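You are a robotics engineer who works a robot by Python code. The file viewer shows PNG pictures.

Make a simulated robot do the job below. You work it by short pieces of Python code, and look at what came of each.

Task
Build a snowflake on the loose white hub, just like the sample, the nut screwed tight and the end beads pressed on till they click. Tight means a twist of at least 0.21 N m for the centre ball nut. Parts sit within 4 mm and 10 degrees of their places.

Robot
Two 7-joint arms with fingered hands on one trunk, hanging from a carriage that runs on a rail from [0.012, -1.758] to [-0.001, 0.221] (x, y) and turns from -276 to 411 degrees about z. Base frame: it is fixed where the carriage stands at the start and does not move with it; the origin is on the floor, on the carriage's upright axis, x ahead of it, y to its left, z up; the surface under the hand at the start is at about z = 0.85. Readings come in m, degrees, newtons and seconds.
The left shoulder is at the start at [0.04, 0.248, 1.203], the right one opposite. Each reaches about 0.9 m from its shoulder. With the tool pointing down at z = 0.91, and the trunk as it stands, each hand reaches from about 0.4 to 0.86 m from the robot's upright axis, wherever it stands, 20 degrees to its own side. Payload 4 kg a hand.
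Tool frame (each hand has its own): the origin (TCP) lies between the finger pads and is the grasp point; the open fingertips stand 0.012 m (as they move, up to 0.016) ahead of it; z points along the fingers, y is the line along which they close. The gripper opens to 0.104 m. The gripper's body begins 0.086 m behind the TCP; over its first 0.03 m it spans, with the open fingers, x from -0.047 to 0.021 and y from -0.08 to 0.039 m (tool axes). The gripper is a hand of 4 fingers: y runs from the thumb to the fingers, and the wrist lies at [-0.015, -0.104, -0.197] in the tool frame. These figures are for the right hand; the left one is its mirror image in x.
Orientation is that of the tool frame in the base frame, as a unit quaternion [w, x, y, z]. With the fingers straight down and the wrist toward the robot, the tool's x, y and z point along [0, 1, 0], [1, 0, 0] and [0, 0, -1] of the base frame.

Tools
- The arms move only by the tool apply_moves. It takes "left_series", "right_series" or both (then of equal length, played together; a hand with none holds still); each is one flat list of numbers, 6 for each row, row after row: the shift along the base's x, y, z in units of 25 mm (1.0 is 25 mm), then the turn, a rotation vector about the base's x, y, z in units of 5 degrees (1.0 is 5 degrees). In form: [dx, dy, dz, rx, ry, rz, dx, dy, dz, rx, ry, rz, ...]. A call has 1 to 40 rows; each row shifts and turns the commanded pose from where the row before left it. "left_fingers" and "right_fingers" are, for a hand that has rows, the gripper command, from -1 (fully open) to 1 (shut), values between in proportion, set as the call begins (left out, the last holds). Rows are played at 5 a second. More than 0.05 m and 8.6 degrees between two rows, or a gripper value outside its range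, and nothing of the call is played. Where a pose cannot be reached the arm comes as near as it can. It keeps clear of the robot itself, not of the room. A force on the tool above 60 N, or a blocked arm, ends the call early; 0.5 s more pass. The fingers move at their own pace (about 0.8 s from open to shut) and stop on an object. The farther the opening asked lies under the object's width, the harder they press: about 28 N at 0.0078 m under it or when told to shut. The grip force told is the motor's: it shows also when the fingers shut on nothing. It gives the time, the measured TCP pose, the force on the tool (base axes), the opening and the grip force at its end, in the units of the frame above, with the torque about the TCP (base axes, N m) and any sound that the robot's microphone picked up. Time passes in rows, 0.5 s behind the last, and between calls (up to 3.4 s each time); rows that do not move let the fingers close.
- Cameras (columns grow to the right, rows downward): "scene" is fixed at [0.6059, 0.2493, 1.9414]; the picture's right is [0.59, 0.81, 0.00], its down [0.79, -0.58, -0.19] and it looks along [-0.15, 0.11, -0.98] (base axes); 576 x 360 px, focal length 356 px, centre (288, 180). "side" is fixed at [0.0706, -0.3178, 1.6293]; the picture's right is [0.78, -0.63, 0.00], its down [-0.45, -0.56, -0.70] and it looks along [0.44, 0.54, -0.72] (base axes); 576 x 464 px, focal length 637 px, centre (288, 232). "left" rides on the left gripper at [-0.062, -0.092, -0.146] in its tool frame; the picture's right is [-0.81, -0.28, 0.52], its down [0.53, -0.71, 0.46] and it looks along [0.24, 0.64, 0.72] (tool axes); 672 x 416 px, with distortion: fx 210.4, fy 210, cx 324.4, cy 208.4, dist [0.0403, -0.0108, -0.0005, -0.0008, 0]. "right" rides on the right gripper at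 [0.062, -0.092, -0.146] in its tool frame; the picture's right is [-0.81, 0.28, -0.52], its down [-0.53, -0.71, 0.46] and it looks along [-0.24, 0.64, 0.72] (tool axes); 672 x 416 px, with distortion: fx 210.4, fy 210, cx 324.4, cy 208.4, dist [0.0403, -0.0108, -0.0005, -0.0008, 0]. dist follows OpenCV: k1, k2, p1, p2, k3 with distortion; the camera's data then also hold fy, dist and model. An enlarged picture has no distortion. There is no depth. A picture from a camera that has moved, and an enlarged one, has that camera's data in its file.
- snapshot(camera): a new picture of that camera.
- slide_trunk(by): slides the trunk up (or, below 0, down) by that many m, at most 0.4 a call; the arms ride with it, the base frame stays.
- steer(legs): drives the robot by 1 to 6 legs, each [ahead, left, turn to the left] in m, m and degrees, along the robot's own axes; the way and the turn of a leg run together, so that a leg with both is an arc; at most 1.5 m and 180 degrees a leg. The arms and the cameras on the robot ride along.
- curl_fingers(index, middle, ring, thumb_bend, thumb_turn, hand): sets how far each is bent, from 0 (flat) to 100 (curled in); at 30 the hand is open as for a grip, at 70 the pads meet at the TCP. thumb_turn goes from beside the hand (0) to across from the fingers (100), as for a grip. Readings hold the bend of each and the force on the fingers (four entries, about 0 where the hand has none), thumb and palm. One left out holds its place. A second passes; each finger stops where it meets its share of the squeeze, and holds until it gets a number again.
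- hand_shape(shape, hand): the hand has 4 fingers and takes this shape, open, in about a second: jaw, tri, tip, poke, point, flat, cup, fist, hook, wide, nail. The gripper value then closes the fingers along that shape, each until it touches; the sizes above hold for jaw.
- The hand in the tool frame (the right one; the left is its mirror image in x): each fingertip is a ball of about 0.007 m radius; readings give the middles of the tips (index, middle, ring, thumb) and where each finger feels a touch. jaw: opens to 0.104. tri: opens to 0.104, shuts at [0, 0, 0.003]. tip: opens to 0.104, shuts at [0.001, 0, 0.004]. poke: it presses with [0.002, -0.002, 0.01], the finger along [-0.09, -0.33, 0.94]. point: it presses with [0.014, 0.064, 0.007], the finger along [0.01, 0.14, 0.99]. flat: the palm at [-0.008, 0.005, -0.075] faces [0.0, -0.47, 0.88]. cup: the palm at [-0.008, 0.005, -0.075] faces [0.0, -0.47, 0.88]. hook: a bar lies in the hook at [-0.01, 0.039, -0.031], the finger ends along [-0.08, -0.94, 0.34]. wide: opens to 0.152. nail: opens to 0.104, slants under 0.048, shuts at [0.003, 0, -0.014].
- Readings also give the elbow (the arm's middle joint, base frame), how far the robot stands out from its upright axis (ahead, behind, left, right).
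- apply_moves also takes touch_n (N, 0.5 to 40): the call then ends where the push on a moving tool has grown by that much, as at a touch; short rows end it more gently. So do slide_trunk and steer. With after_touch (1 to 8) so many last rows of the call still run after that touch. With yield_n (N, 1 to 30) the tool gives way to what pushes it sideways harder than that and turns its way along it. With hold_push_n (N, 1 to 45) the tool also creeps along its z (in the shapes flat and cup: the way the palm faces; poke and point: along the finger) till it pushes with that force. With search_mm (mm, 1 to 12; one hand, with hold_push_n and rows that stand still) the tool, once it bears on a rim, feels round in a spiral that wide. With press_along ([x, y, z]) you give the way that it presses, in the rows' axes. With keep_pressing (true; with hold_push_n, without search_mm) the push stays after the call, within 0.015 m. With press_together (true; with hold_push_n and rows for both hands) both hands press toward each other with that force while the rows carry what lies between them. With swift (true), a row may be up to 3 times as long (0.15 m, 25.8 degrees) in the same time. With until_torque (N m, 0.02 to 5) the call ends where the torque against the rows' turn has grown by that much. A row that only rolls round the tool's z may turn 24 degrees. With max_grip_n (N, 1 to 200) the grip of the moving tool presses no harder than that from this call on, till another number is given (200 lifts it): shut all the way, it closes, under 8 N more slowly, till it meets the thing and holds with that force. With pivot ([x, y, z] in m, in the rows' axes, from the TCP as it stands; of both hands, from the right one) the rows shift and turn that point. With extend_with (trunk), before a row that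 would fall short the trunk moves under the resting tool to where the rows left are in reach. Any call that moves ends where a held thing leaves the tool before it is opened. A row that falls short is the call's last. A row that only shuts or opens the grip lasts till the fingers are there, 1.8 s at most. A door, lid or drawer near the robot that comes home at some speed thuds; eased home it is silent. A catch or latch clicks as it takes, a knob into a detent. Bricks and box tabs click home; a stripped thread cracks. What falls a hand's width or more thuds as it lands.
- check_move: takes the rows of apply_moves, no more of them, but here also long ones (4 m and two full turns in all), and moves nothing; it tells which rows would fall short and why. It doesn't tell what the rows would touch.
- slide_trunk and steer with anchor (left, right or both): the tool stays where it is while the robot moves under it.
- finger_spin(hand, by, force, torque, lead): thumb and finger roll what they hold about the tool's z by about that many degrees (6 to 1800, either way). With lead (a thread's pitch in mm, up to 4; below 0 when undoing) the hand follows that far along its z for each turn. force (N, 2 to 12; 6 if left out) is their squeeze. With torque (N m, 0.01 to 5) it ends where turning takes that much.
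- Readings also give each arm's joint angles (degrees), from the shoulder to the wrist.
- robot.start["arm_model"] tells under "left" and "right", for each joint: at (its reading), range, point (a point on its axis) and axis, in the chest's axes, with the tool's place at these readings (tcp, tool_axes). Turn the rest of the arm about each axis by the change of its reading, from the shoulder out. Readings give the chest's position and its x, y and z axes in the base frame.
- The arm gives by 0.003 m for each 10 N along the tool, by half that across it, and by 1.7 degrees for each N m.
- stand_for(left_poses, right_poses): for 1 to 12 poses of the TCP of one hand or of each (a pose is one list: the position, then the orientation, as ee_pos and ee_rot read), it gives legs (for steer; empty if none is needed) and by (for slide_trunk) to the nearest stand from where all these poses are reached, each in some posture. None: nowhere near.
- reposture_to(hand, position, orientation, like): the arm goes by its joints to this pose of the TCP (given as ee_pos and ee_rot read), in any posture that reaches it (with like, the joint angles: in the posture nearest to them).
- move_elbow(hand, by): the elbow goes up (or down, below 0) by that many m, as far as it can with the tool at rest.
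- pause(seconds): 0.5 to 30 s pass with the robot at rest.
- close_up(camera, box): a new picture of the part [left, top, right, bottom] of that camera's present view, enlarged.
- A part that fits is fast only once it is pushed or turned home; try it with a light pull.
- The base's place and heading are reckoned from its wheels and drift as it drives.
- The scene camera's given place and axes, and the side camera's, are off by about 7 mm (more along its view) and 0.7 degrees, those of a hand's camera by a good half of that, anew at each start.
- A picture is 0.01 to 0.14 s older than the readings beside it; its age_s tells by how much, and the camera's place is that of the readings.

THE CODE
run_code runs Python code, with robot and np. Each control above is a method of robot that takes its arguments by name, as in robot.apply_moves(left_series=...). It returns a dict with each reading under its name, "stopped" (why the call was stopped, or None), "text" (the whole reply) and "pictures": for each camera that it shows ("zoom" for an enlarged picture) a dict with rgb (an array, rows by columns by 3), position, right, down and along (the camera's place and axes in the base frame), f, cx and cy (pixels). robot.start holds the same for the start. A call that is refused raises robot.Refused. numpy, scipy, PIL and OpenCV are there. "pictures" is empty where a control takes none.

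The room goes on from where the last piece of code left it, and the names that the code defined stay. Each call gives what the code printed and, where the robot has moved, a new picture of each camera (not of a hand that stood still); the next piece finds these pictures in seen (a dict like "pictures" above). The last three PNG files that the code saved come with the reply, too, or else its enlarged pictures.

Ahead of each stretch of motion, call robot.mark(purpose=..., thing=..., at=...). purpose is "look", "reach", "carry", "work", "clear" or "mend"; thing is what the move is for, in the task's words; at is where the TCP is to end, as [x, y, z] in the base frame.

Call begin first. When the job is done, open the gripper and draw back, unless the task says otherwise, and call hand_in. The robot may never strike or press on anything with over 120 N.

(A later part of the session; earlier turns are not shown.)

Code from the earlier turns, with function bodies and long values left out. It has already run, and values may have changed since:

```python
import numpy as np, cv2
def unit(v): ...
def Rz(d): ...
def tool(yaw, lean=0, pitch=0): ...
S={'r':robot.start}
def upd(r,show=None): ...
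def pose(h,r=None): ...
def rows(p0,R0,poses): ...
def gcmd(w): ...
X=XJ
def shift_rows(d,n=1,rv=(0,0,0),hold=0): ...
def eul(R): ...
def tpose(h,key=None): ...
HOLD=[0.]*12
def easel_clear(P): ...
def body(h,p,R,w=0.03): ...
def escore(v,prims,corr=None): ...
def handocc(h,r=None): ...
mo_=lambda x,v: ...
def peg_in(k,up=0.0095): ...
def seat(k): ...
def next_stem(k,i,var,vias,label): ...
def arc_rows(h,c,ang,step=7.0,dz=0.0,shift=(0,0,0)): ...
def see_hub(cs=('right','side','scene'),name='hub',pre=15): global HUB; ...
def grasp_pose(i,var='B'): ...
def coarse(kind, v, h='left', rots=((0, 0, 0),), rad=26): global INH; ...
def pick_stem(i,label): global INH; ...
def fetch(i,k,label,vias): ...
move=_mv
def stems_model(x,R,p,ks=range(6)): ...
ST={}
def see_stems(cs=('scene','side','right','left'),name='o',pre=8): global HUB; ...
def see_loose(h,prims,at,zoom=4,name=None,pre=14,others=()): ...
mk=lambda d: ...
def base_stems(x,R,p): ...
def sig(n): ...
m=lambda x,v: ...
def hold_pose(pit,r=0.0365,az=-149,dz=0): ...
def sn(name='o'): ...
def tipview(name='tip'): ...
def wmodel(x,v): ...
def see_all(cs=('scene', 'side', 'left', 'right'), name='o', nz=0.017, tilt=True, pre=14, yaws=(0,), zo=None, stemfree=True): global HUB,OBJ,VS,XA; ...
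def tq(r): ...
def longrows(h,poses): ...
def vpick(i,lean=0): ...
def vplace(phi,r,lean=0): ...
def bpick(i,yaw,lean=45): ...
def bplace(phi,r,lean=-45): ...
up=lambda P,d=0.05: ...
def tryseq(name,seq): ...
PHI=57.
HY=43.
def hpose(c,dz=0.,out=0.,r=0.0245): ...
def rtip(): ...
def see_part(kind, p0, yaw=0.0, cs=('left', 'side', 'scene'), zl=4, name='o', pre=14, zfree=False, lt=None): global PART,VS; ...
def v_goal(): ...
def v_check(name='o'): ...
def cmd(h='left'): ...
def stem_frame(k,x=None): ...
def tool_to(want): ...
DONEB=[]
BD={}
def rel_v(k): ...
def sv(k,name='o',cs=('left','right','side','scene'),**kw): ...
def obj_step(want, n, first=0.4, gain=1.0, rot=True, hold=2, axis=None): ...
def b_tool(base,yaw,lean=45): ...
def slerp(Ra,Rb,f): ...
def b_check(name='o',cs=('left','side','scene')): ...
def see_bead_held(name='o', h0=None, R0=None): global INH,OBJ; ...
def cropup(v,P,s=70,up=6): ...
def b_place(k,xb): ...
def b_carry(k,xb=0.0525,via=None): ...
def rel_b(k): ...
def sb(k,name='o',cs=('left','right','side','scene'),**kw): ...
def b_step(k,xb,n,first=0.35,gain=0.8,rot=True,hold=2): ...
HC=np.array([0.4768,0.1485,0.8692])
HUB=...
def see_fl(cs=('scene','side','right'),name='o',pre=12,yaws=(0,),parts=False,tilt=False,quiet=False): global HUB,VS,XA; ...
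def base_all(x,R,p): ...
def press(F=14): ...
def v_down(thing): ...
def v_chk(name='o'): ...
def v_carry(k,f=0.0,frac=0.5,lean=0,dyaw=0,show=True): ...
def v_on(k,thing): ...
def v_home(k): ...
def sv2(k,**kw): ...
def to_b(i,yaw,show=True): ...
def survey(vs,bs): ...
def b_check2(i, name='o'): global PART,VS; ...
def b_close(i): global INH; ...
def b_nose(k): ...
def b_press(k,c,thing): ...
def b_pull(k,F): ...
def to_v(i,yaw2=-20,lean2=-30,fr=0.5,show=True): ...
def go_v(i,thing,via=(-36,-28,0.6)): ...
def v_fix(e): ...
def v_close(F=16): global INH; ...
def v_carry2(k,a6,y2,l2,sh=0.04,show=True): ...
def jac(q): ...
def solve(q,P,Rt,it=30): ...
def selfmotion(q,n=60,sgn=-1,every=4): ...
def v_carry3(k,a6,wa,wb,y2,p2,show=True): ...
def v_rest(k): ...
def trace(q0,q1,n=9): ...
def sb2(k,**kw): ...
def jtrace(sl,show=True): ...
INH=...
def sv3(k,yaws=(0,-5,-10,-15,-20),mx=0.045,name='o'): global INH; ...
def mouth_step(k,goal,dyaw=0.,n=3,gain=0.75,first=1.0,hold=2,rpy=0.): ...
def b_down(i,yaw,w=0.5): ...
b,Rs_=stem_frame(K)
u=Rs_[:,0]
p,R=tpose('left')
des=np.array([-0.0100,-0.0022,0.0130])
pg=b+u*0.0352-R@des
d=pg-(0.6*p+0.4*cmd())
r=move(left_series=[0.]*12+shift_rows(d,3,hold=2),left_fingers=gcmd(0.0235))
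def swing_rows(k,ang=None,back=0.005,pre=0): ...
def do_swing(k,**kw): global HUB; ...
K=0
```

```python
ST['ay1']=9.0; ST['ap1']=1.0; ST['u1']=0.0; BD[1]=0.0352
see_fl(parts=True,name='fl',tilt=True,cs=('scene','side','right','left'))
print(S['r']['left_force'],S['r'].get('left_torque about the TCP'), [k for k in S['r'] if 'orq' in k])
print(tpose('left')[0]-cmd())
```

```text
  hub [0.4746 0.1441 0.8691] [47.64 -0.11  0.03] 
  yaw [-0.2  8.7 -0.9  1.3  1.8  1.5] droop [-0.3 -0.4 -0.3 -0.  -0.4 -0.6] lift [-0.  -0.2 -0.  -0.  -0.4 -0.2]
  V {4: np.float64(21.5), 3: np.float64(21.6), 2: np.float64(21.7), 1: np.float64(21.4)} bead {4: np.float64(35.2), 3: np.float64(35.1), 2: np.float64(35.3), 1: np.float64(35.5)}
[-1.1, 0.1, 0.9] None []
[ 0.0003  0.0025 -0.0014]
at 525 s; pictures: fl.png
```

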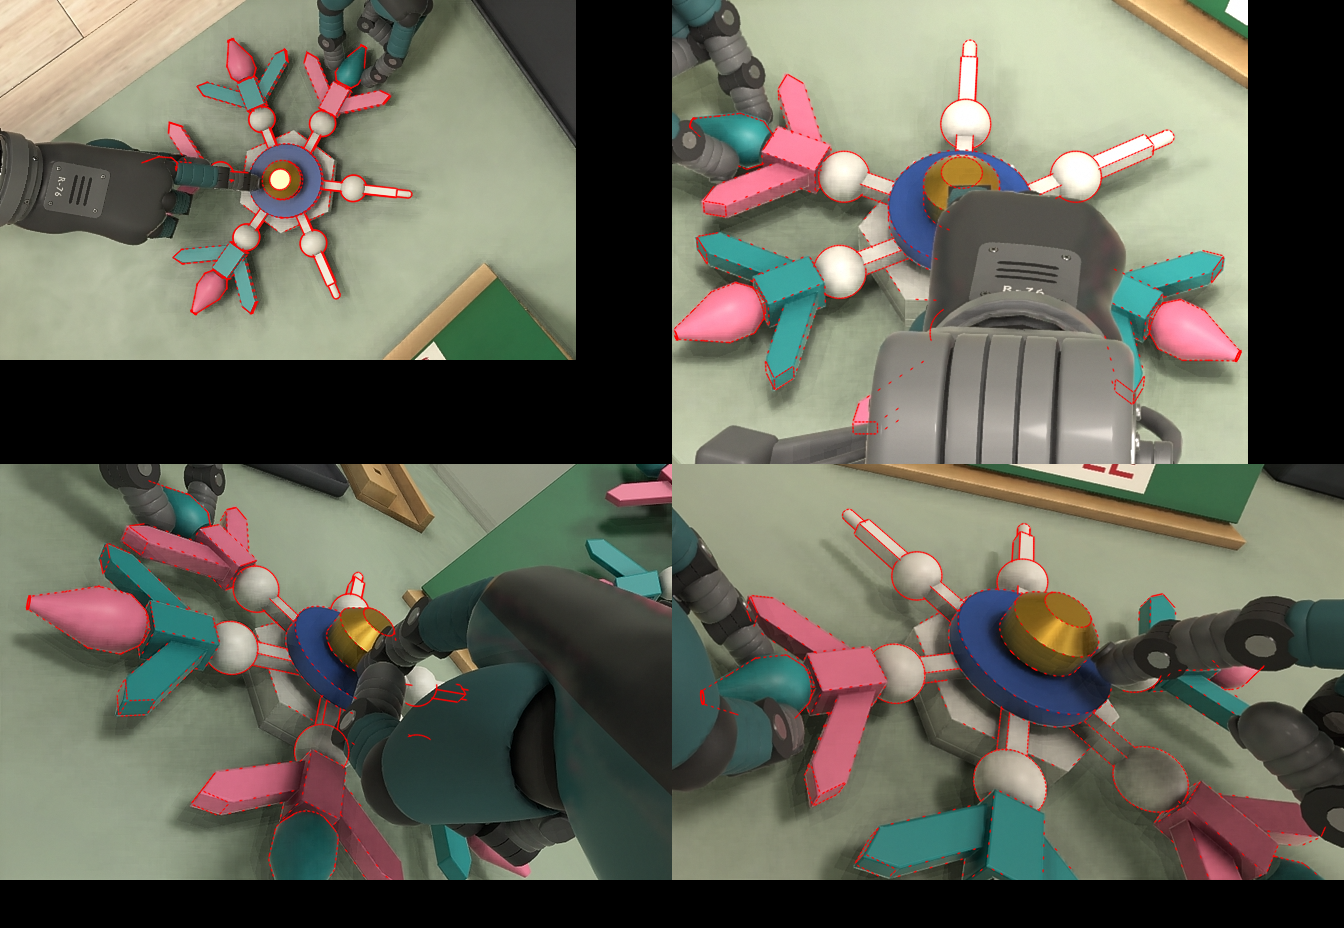

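```python
print({k:round(X[k],4) for k in ('pc','dball')})
am=robot.start['arm_model']['left']
print([ (j['range']) for j in (am['joints'] if 'joints' in am else am)] if not isinstance(am,dict) or 'joints' in am else am.keys())
for az,hub in ((47.5,[0.4772,0.1465]),(52,[0.4785,0.149]),(55,[0.4795,0.150])):
    u=Rz(az)[:,0]; h=np.r_[hub,0.8727]; out=[]
    for xb,dz in ((0.0525+0.03,0.02),(0.0525+0.015,0),(0.0525,0),(0.035,0)):
        R=tool(az-90,-45); p=h+u*(X['dball']+xb)-R@np.array([-0.0104,-0.002,0.0128])+[0,0,dz]
        P,rad=body('left',p,R,0.022); out.append((easel_clear(P)-rad).min())
    # V: hand and free wing
    R=tool(az-39); o2=[]
    for xv,dz in ((0.0635+0.036,0.024),(0.0635+0.018,0),(0.0635,0)):
        c0=h+u*(X['dball']+xv)+[0,0,dz]; p=c0-R@np.array([-0.026,0.005,0.004]); P,rad=body('left',p,R,0.01)
        P=np.vstack([P,c0+Rz(az)@[0.023,-0.038,0]]); rad=np.r_[rad,0.005]; o2.append((easel_clear(P)-rad).min())
    print(az,np.round(out,3),np.round(o2,3))
```

```text
{'pc': -0.0305, 'dball': 0.0534}
dict_keys(['at', 'range', 'point', 'axis', 'slides', 'tcp', 'tool_axes'])
47.5 [0.024 0.016 0.017 0.025] [0.025 0.022 0.034]
52 [0.037 0.031 0.028 0.031] [0.038 0.03  0.037]
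55 [0.045 0.039 0.036 0.037] [0.047 0.037 0.041]
at 525 s; pictures: none, as the robot has not moved
```

```python
print(am['range'])
p,R=tpose('left'); d=HC-HUB[0]; d[2]=0.0005; ang=7.5
ps=[(HUB[0]+Rz(ang*t)@(p-HUB[0])+d*t,Rz(ang*t)@R) for t in (0.15,0.45,0.8,1.0)]
sl=rows(p,R,ps); print(robot.check_move(left_series=sl)['text'][:200]); jtrace(sl)
```

```text
[[-66.0, 170.0], [-23.0, 147.0], [-147.0, 147.0], [2.0, 144.0], [-164.0, 164.0], [-115.0, 115.0], [-172.0, 172.0]]
every row is in reach
left fingertips at the last pose, as now bent (base frame): [[0.435, 0.244, 0.873], [0.392, 0.278, 0.911], [0.381, 0.289, 0.905], [0.41, 0.229, 0.874]]
   j6 [72 75 78 80] 
   end [  9  59 -74 128 148  80 -18] j4 max 128 j7 -18 -18
at 525 s; pictures: scene, side
```

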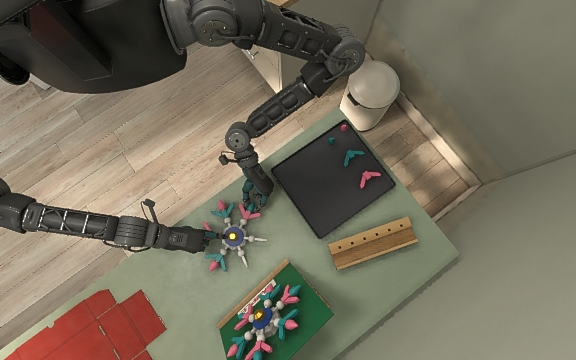

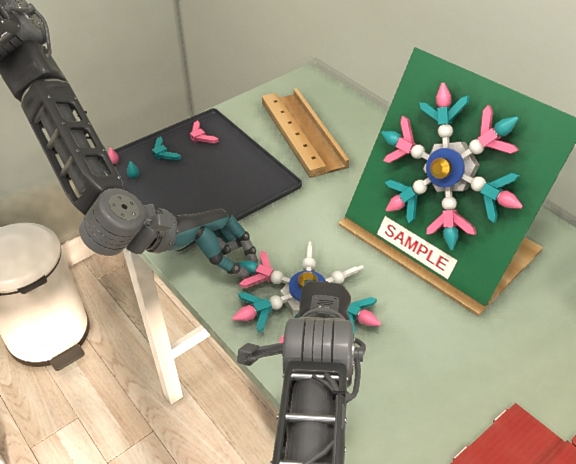

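```python
robot.mark(purpose='work',thing='hub',at=list(ps[-1][0]))
r=move(left_series=sl+HOLD); print(r['left_joint angles'])
HUB=[HC.copy(),Rz(ang)@HUB[1]]
see_fl(parts=True,yaws=(0,-3),name='fl',pre=16,cs=('scene','side','right','left')); print(rtip()); print(tpose('left')[0]-cmd())
```

```text
left 526.2 stop: None [0.4206 0.2402 0.8766] [ 34.19 -44.54  -0.32] F [0.02, -0.2, -0.25] w 0.0122 ff [9.7, 0.0, 0.1, 0.1, 10.3, 0.1] elbow [0.2805, 0.6321, 1.1375]
[9.0, 59.1, -73.5, 128.2, 147.3, 80.3, -17.7]
  hub [0.476  0.1499 0.8692] [54.99  0.    0.  ] 
  yaw [-0.2  9.2 -1.1  1.2  1.6  1.5] droop [-0.5 -1.1 -0.6  0.1  0.6 -0.2] lift [-0.  -0.   0.1 -0.2 -0.3 -0.5]
  V {4: np.float64(21.3), 3: np.float64(21.7), 2: np.float64(21.9), 1: np.float64(21.5)} bead {4: np.float64(35.1), 3: np.float64(35.1), 2: np.float64(35.3), 1: np.float64(35.5)}
  holder tip r 0.0286 az -116.3 h 0.0273
[0.4633 0.1242 0.8965]
[-0.0002  0.0018  0.0007]
at 526 s; pictures: scene, left, side, fl.png
```

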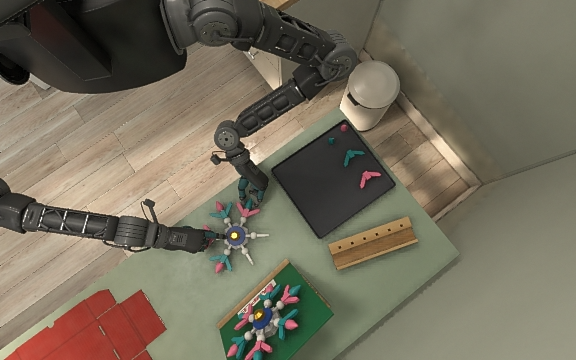

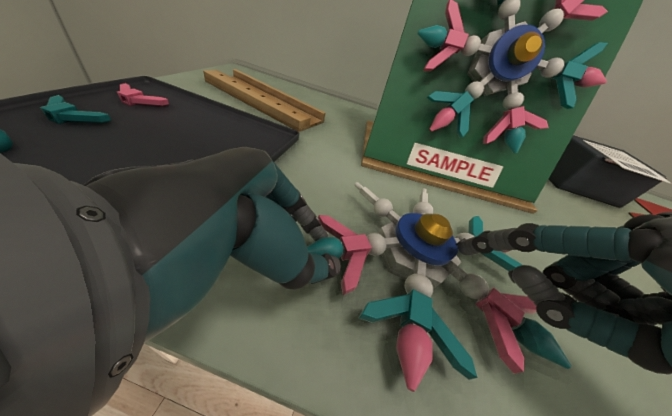

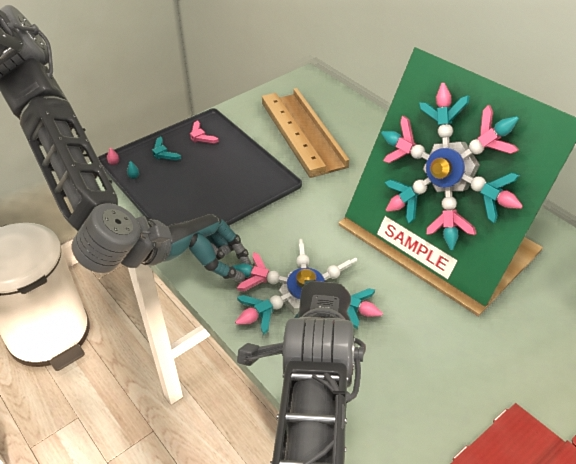

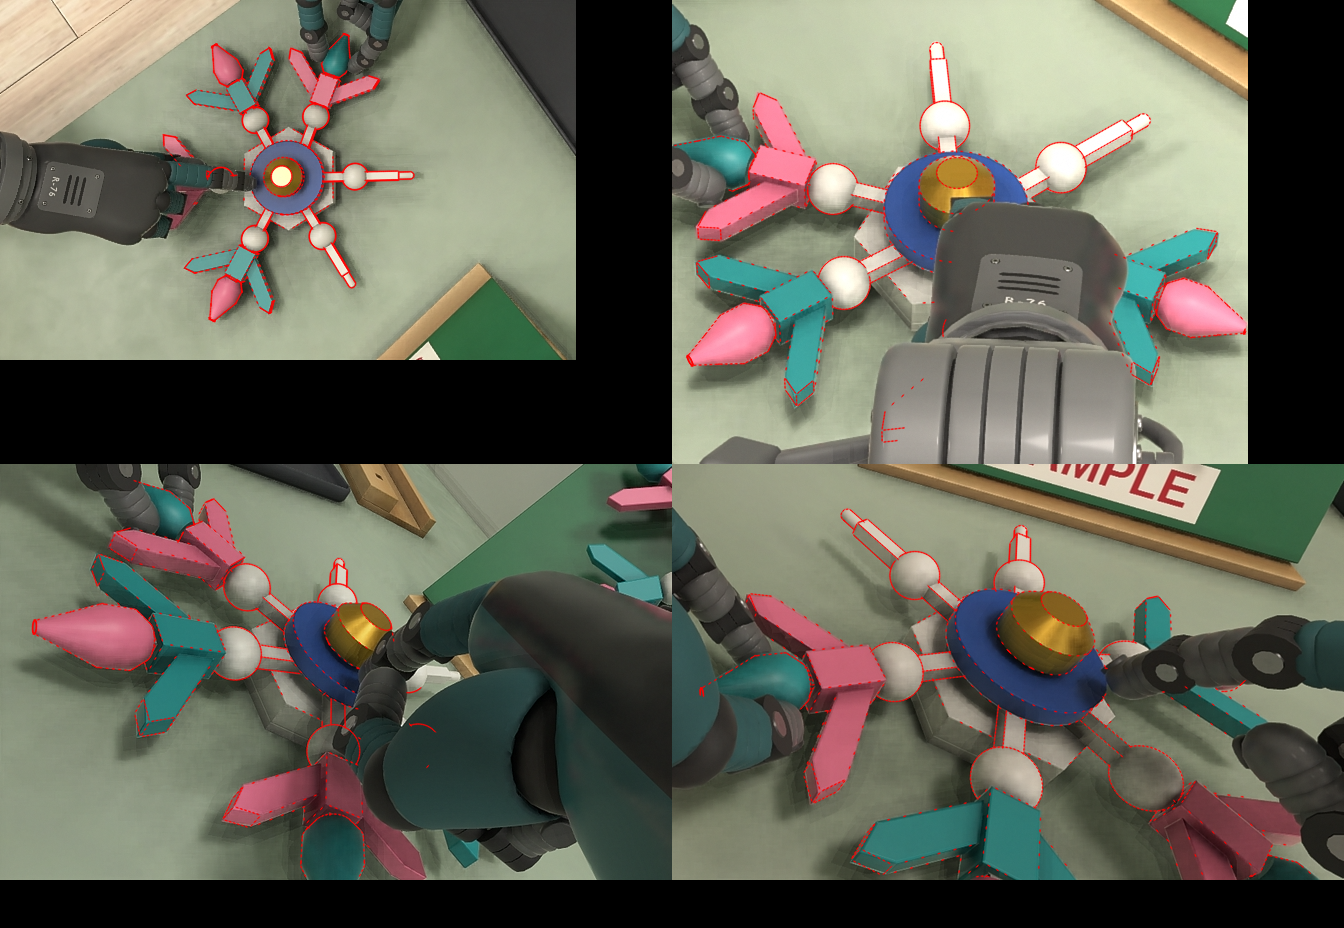

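```python
press()
r=robot.pause(seconds=0.8); upd(r); print(r['right_force'],r['left_force'])
see_fl(parts=True,yaws=(0,2),name='fl',pre=16,cs=('scene','side','right','left')); print(tpose('left')[0]-cmd())
```

```text
holder tip r 0.0286 az -116.3 h 0.0273
right 528.3 stop: None [0.4299 0.0773 0.8688] [ 43.29   0.04 -14.88] F [-2.46, -2.56, 9.33] w 0.0002 ff [12.7, 0.1, 0.0, 0.0, 0.1, 0.1] elbow [0.0709, -0.2606, 1.1209]
[[0.014, 0.0636, 0.0021], None, None, None]
[-2.8, -1.9, 13.9] [-0.4, 0.8, -2.1]
  hub [0.4764 0.1505 0.8692] [56.66  0.    0.  ] 
  yaw [-0.3  7.1 -1.1  1.2  1.5  1.5] droop [-0.4 -0.4 -0.6  0.1  0.5 -0.2] lift [ 0.1  0.1  0.  -0.2 -0.1 -0.3]
  V {4: np.float64(21.2), 3: np.float64(21.7), 2: np.float64(22.0), 1: np.float64(21.6)} bead {4: np.float64(35.1), 3: np.float64(35.1), 2: np.float64(35.3), 1: np.float64(34.4)}
[-0.0001  0.002   0.0007]
at 529 s; pictures: scene, right, side, fl.png
```

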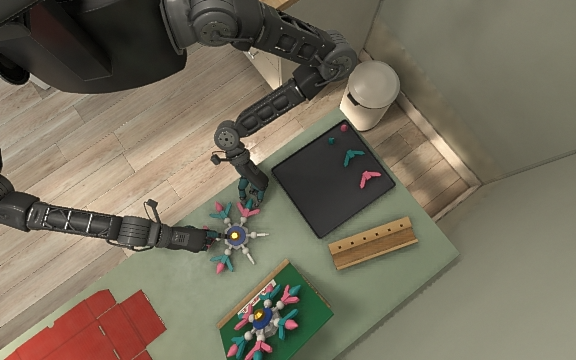

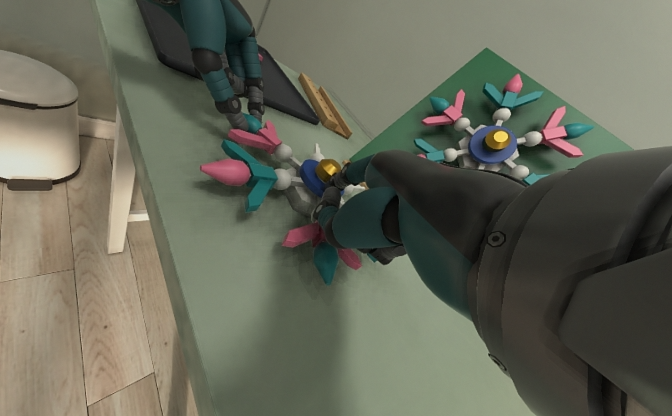

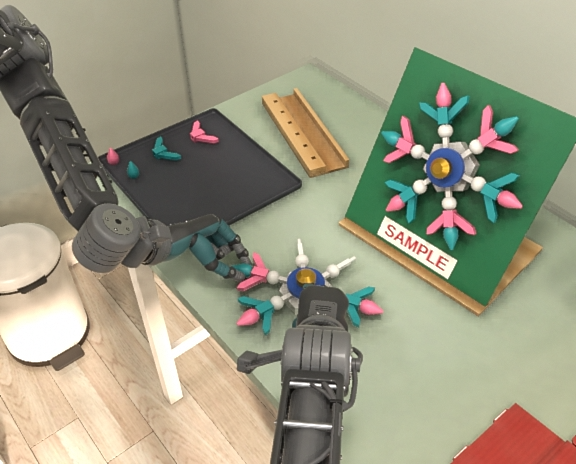

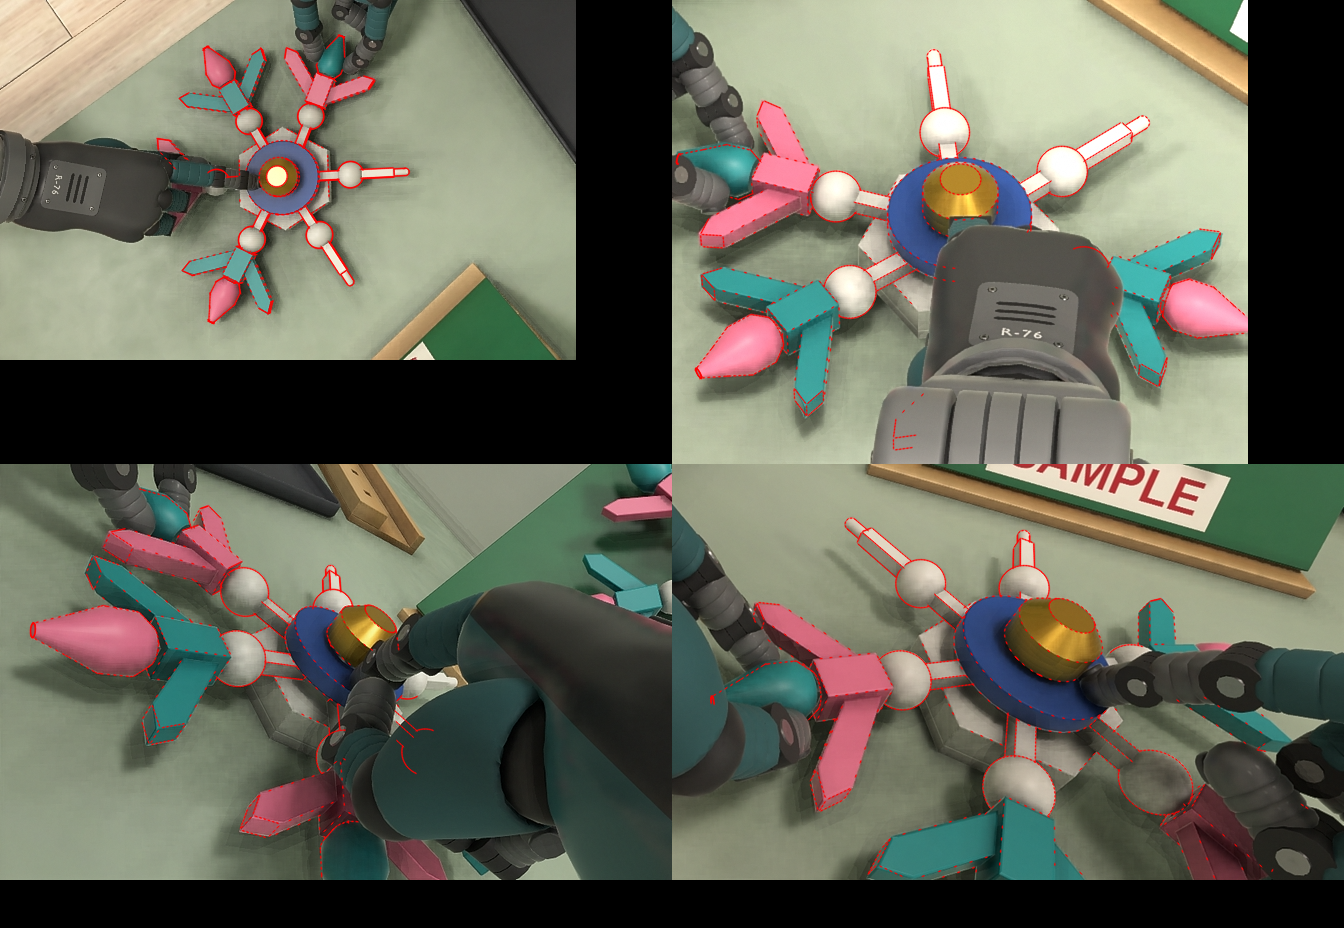

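```python
def stem_turn(k,ang,dz=0.,n=4):
    b,Rs_=stem_frame(k); piv=b+Rs_@[X['pc'],0,0]; p,R=tpose('left')
    s=np.linspace(0,1,n+1)[1:]; s=s*s*(3-2*s)*0.5+s*0.5
    ps=[(piv+Rz(ang*t)@(p-piv)+[0,0,dz*t],Rz(ang*t)@R) for t in s]
    robot.mark(purpose='mend',thing='stem',at=list(ps[-1][0]))
    return move(left_series=rows(p,R,ps)+HOLD)
r=stem_turn(1,-7.0,dz=-0.0006,n=5)
ST['ay1']=1.5; BD[1]=0.0352
see_fl(parts=True,yaws=(0,-2),name='fl',pre=16,cs=('scene','side','right','left')); print(tpose('left')[0]-cmd())
```

```text
left 531.5 stop: None [0.431  0.2436 0.8755] [ 26.97 -44.58  -0.62] F [-0.45, 0.91, -0.68] w 0.012 ff [9.7, 0.0, 0.1, 0.0, 9.6, 0.1] elbow [0.2902, 0.6442, 1.1567]
  hub [0.4793 0.1499 0.8692] [52.43  0.    0.  ] 
  yaw [-0.5  2.7 -1.1  0.9  1.5  1.4] droop [-0.4 -1.3 -0.6  0.   0.3 -0.3] lift [ 0.1 -0.9 -0.  -0.2 -0.3 -0.4]
  V {4: np.float64(21.4), 3: np.float64(21.7), 2: np.float64(22.0), 1: np.float64(21.6)} bead {4: np.float64(35.1), 3: np.float64(35.2), 2: np.float64(35.2), 1: np.float64(34.1)}
[ 0.0016  0.0023 -0.0002]
at 532 s; pictures: scene, left, side, fl.png
```

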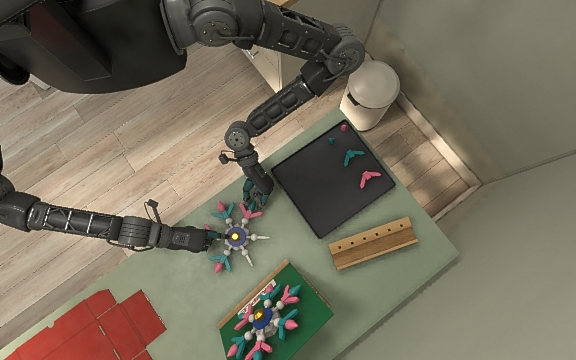

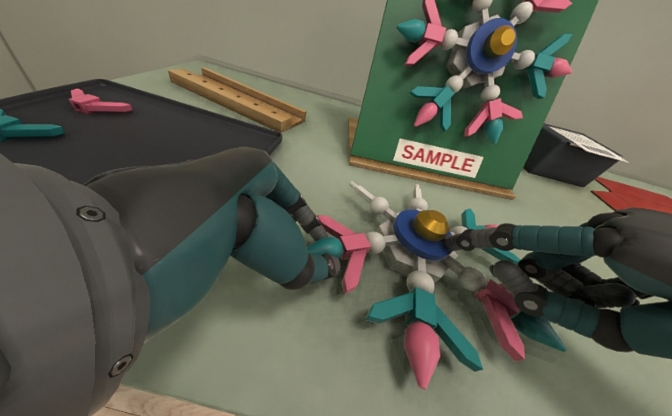

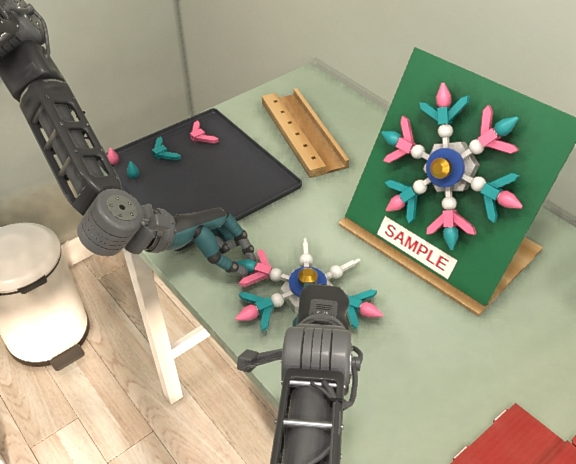

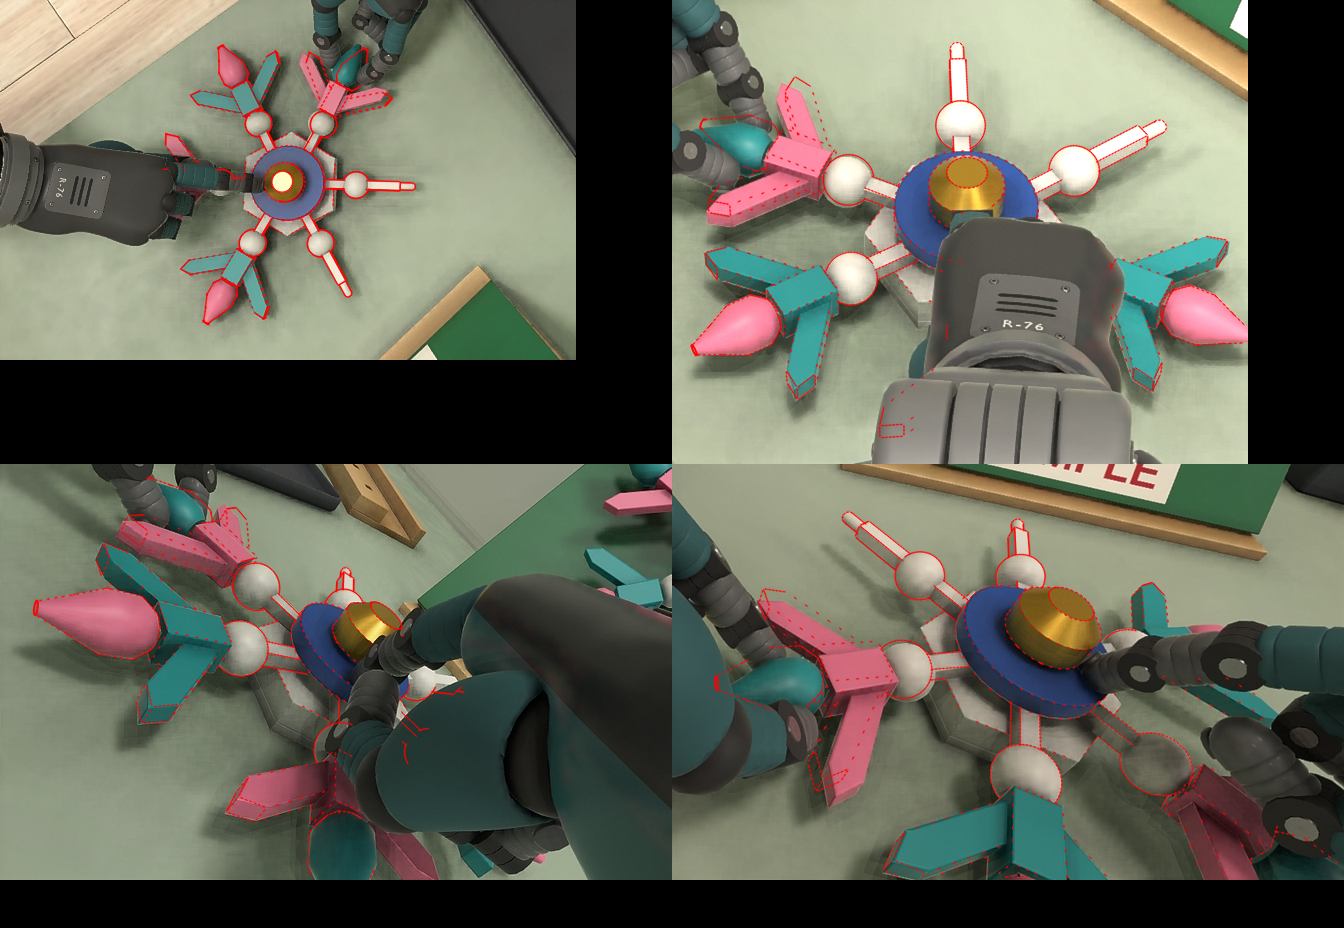

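```python
ST['ay1']=5.5; ST['u1']=0; ST['ap1']=-0.4; BD[1]=0.0352
see_fl(parts=True,name=None,cs=('scene','side','right','left'))
robot.mark(purpose='work',thing='hub',at=list(pose('right')[0]+[0,0,-0.004]))
r=move(right_series=[0.]*18,hold_push_n=22,press_along=[0,0,-1],keep_pressing=True); print(r.get('right_touch'))
p,R=pose('right'); print(p+np.array(r['right_fingertips'])@R.T, r['left_force'])
see_fl(parts=True,name='fl',cs=('scene','side','right','left'))
```

```text
hub [0.4793 0.1499 0.8692] [52.36  0.    0.  ] 
  yaw [-0.3  6.9 -1.   1.   1.6  1.6] droop [-0.4 -0.6 -0.5  0.1  0.3 -0.2] lift [ 0.1  0.   0.  -0.2 -0.4 -0.3]
  V {4: np.float64(21.3), 3: np.float64(21.7), 2: np.float64(22.0), 1: np.float64(21.5)} bead {4: np.float64(35.1), 3: np.float64(35.1), 2: np.float64(35.2), 1: np.float64(35.4)}
right 532.6 stop: None [0.4316 0.0777 0.8675] [ 43.27   0.24 -15.93] F [-0.49, -0.95, 17.47] w 0.0002 ff [19.4, 0.0, 0.0, 0.0, 0.0, 0.1] elbow [0.0671, -0.2599, 1.1202]
[[0.0142, 0.0637, 0.0017], None, None, None]
[[0.4674 0.1303 0.8866]
 [0.4225 0.0542 0.9209]
 [0.4302 0.0415 0.9248]
 [0.4352 0.1054 0.9015]] [0.0, 1.4, -2.3]
  hub [0.4792 0.15   0.8692] [52.51  0.    0.  ] 
  yaw [-0.3  6.9 -1.   1.2  1.6  1.5] droop [-0.3 -0.4 -0.4  0.1  0.2 -0.4] lift [ 0.1 -0.1 -0.  -0.1 -0.1 -0.2]
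  V {4: np.float64(21.4), 3: np.float64(21.7), 2: np.float64(21.9), 1: np.float64(21.5)} bead {4: np.float64(35.1), 3: np.float64(35.1), 2: np.float64(35.2), 1: np.float64(35.5)}
at 533 s; pictures: scene, side, fl.png
```

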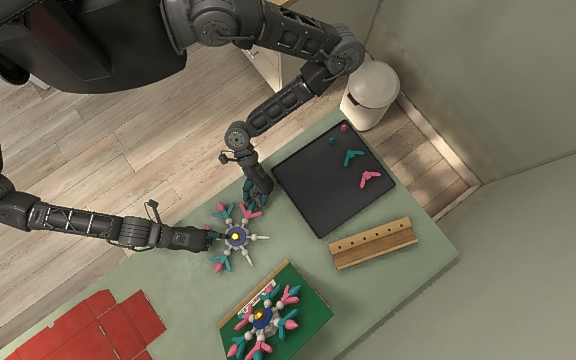

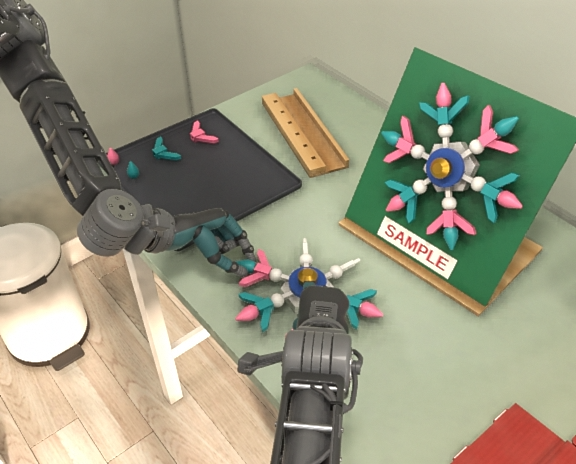

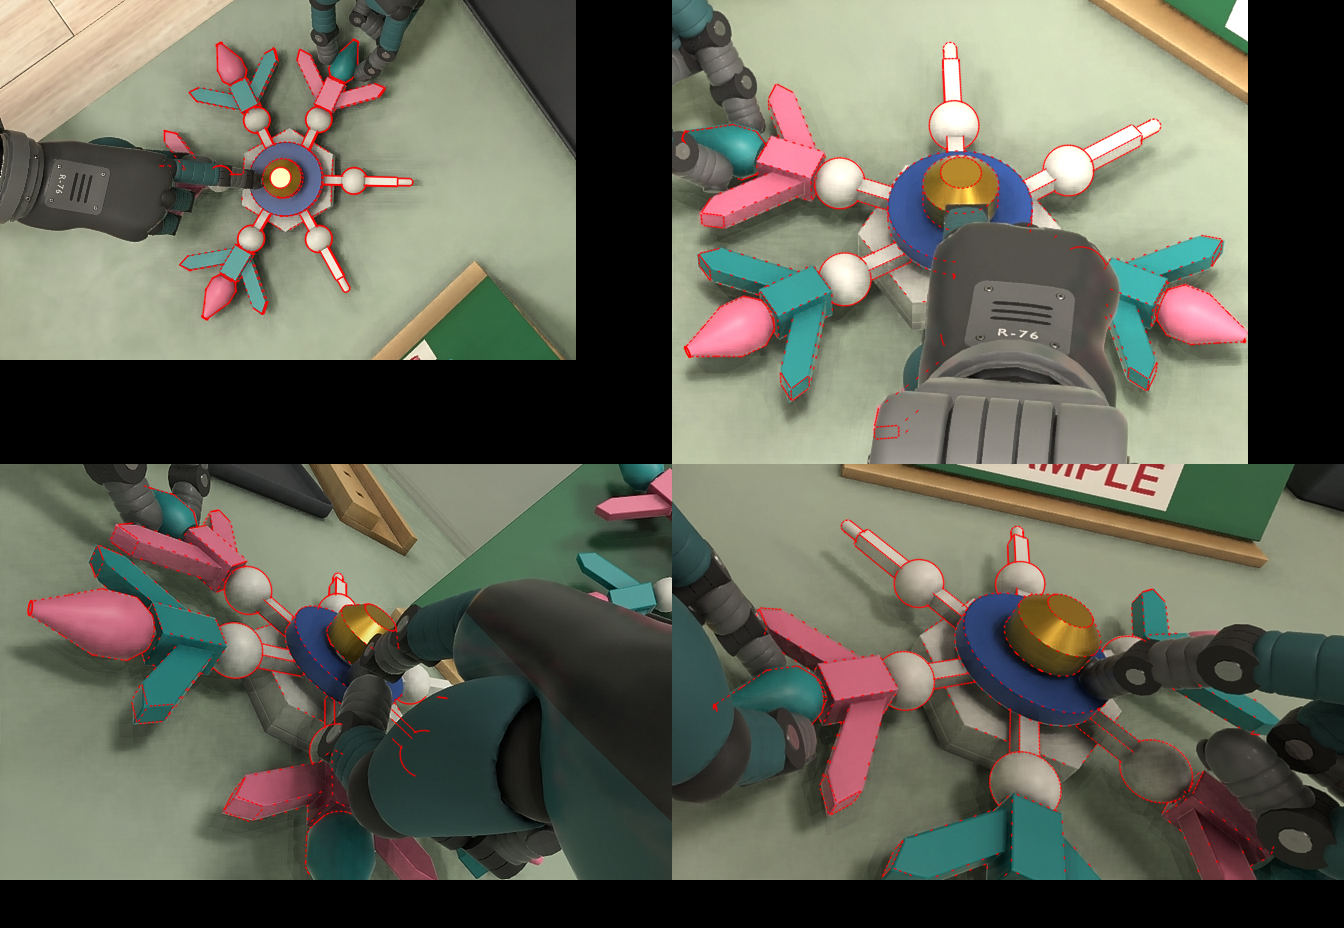

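```python
def stem_turn(k,ang,dz=0.,n=4,pull=0.):
    b,Rs_=stem_frame(k); piv=b+Rs_@[X['pc'],0,0]; p,R=tpose('left'); u=Rs_[:,0]
    s=np.linspace(0,1,n+1)[1:]; s=s*s*(3-2*s)*0.5+s*0.5
    ps=[(piv+Rz(ang*t)@(p-piv+u*pull*min(1,2*t))+[0,0,dz*t],Rz(ang*t)@R) for t in s]
    robot.mark(purpose='mend',thing='stem',at=list(ps[-1][0]))
    r=move(left_series=rows(p,R,ps)+HOLD); print('  F in stem frame',Rs_.T@np.array(r['left_mean force']),'right',r['right_force']); return r
def fit_stem(k,cands):
    global HUB
    H=[HUB[0].copy(),HUB[1].copy()]; out=[]; S0=dict(ST)
    for dh,a in cands:
        HUB=[H[0].copy(),Rz(dh)@H[1]]; ST.update(S0); ST['ay%d'%k]=a; ST['u%d'%k]=0; ST['ap%d'%k]=-0.4
        see_fl(name=None,cs=('scene','side','right','left'),pre=14)
        pr=base_all({**X,**ST},HUB[1],HUB[0])+handocc('left')+handocc('right')
        out.append((sum(escore(v,pr)[0] for v in VS),[HUB[0].copy(),HUB[1].copy()],dict(ST)))
    print([round(o[0]) for o in out]); s,HUB,s_=max(out,key=lambda o:o[0]); ST.update(s_)
    see_fl(parts=True,name='fl',cs=('scene','side','right','left'))
BD[1]=0.0352
r=stem_turn(1,-3.5,dz=-0.0006,n=4,pull=0.0018)
fit_stem(1,((0,3.5),(-2.5,6.8)))
```

```text
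left 535.1 stop: None [0.4348 0.2482 0.8746] [ 23.74 -44.4   -0.37] F [0.5, -1.05, 0.31] w 0.0137 ff [10.6, 0.1, 0.0, 0.1, 10.4, 0.1] elbow [0.2908, 0.6539, 1.1723]
  F in stem frame [-1.1578  0.0803  0.3187] right [-0.7, 1.3, 22.9]
  hub [0.4797 0.1516 0.8692] [51.77  0.    0.  ] 
  yaw [-0.4  5.7 -1.   1.   1.8  1.4] droop [-0.3 -0.5 -0.4 -0.3  0.2 -0.6] lift [ 0.  -0.2 -0.  -0.2  0.1 -0.2]
  hub [0.4797 0.1516 0.8692] [51.73  0.    0.  ] 
  yaw [-0.3  5.9 -1.   1.1  1.9  1.5] droop [-0.3 -0.5 -0.3 -0.2  0.1 -0.6] lift [ 0.  -0.2 -0.  -0.2  0.1 -0.3]
[18772, 18900]
  hub [0.4797 0.1516 0.8692] [51.69  0.    0.  ] 
  yaw [-0.2  5.9 -0.9  1.2  1.9  1.5] droop [-0.2 -0.5 -0.3 -0.   0.1 -0.5] lift [ 0.1 -0.2 -0.1 -0.1  0.1 -0.2]
  V {4: np.float64(21.2), 3: np.float64(21.4), 2: np.float64(21.7), 1: np.float64(21.4)} bead {4: np.float64(35.1), 3: np.float64(34.9), 2: np.float64(35.2), 1: np.float64(35.5)}
at 535 s; pictures: scene, right, left, side, fl.png
```

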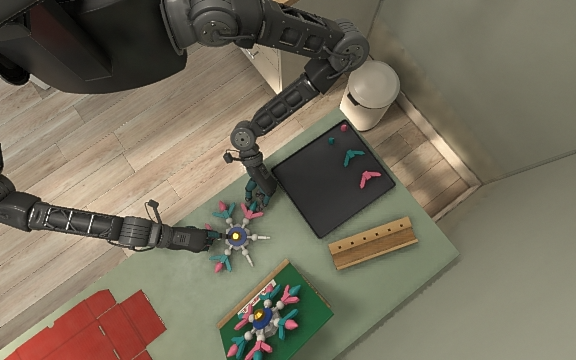

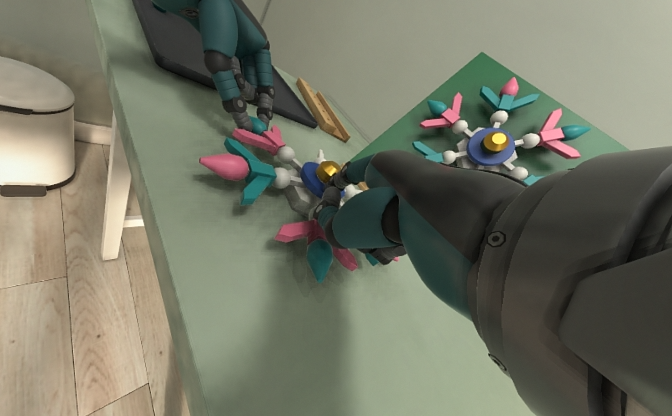

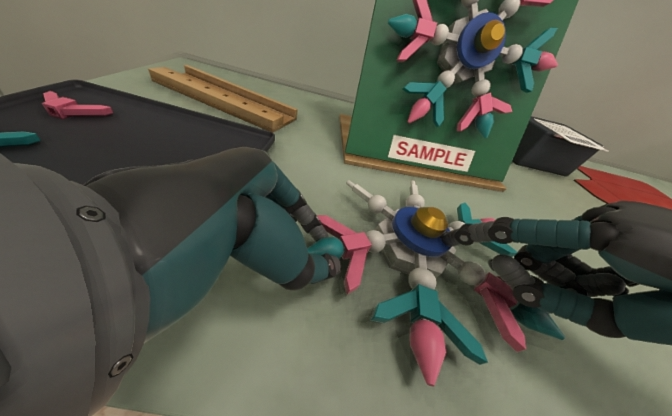

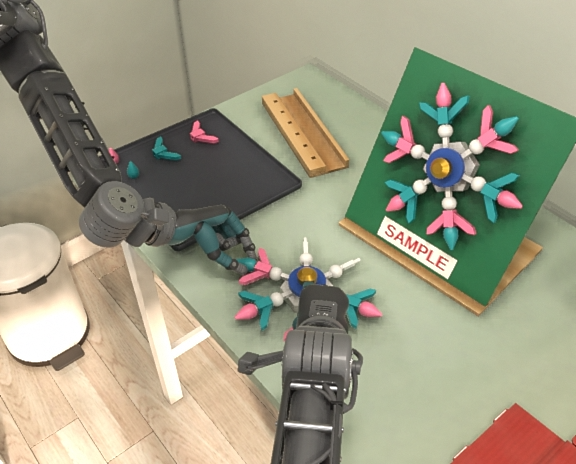

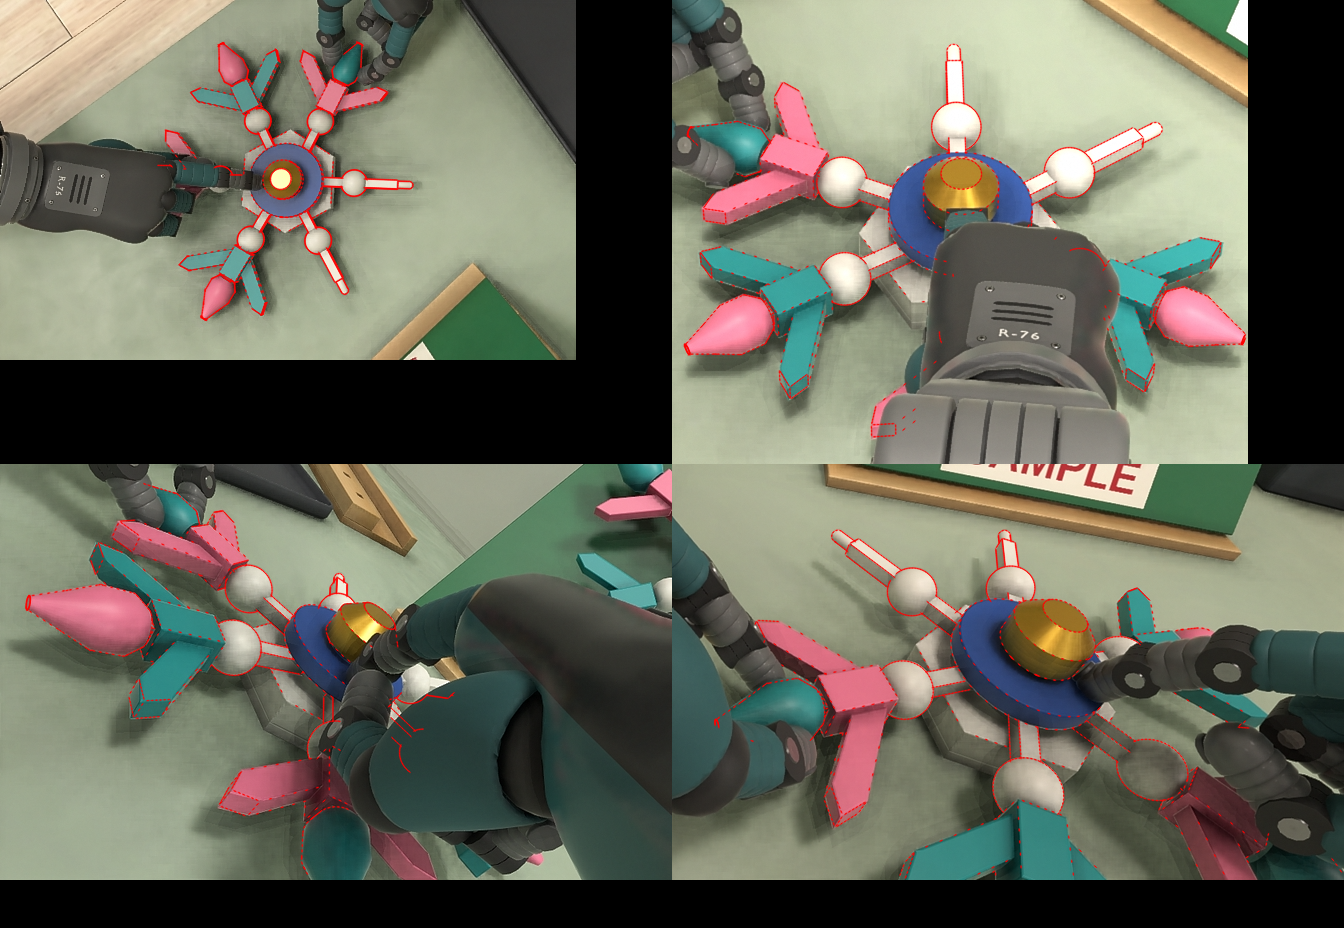

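```python
def pull_hold(k,d,secs):
    b,Rs_=stem_frame(k); Bp=b+Rs_@[0.047,0,0]; p,R=pose('right'); C=p+R@np.array(S['r']['right_fingertips'][0]); w=Bp-C; w[2]=0; w=unit(w)
    robot.mark(purpose='mend',thing='stem',at=list(pose('left')[0]+w*d))
    r=move(left_series=shift_rows(w*d,2,hold=int(secs*5))); print('  F in stem frame',Rs_.T@np.array(r['left_mean force']),'now',Rs_.T@np.array(r['left_force']),'right',r['right_force'],r.get('left_touch')); return r
r=pull_hold(1,0.0018,2.6)
fit_stem(1,((0,5.5),(1.5,3.5)))
```

```text
left 538.5 stop: None [0.4336 0.2504 0.8749] [ 23.79 -44.45  -0.24] F [0.99, -2.7, 0.14] w 0.0137 ff [9.7, 0.1, 0.0, 0.0, 9.8, 0.0] elbow [0.2933, 0.6545, 1.1742]
  F in stem frame [-2.8499  0.3746  0.1651] now [-2.0458  0.3956  0.518 ] right [-0.7, 2.6, 22.1] [[-0.0008, 0.0092, 0.0037], None, None, [-0.001, -0.0105, 0.0036]]
  hub [0.4788 0.1527 0.8692] [52.15  0.    0.  ] 
  yaw [-0.2  5.2 -0.9  1.1  2.   1.6] droop [-0.3 -0.6 -0.4  0.2  0.3 -0.5] lift [ 0.  -0.2 -0.1 -0.   0.2 -0.2]
  hub [0.4788 0.1527 0.8692] [52.15  0.    0.  ] 
  yaw [-0.2  5.2 -0.9  1.1  2.   1.6] droop [-0.3 -0.5 -0.4  0.2  0.2 -0.5] lift [ 0.  -0.2 -0.1 -0.   0.2 -0.2]
[18951, 18893]
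  hub [0.4788 0.1527 0.8692] [52.15  0.    0.  ] 
  yaw [-0.2  5.2 -0.9  1.1  2.   1.5] droop [-0.3 -0.6 -0.4  0.2  0.3 -0.6] lift [ 0.  -0.2 -0.1 -0.1  0.2 -0.2]
  V {4: np.float64(21.3), 3: np.float64(21.5), 2: np.float64(21.5), 1: np.float64(21.4)} bead {4: np.float64(35.1), 3: np.float64(35.1), 2: np.float64(35.2), 1: np.float64(35.5)}
at 539 s; pictures: scene, side, fl.png
```

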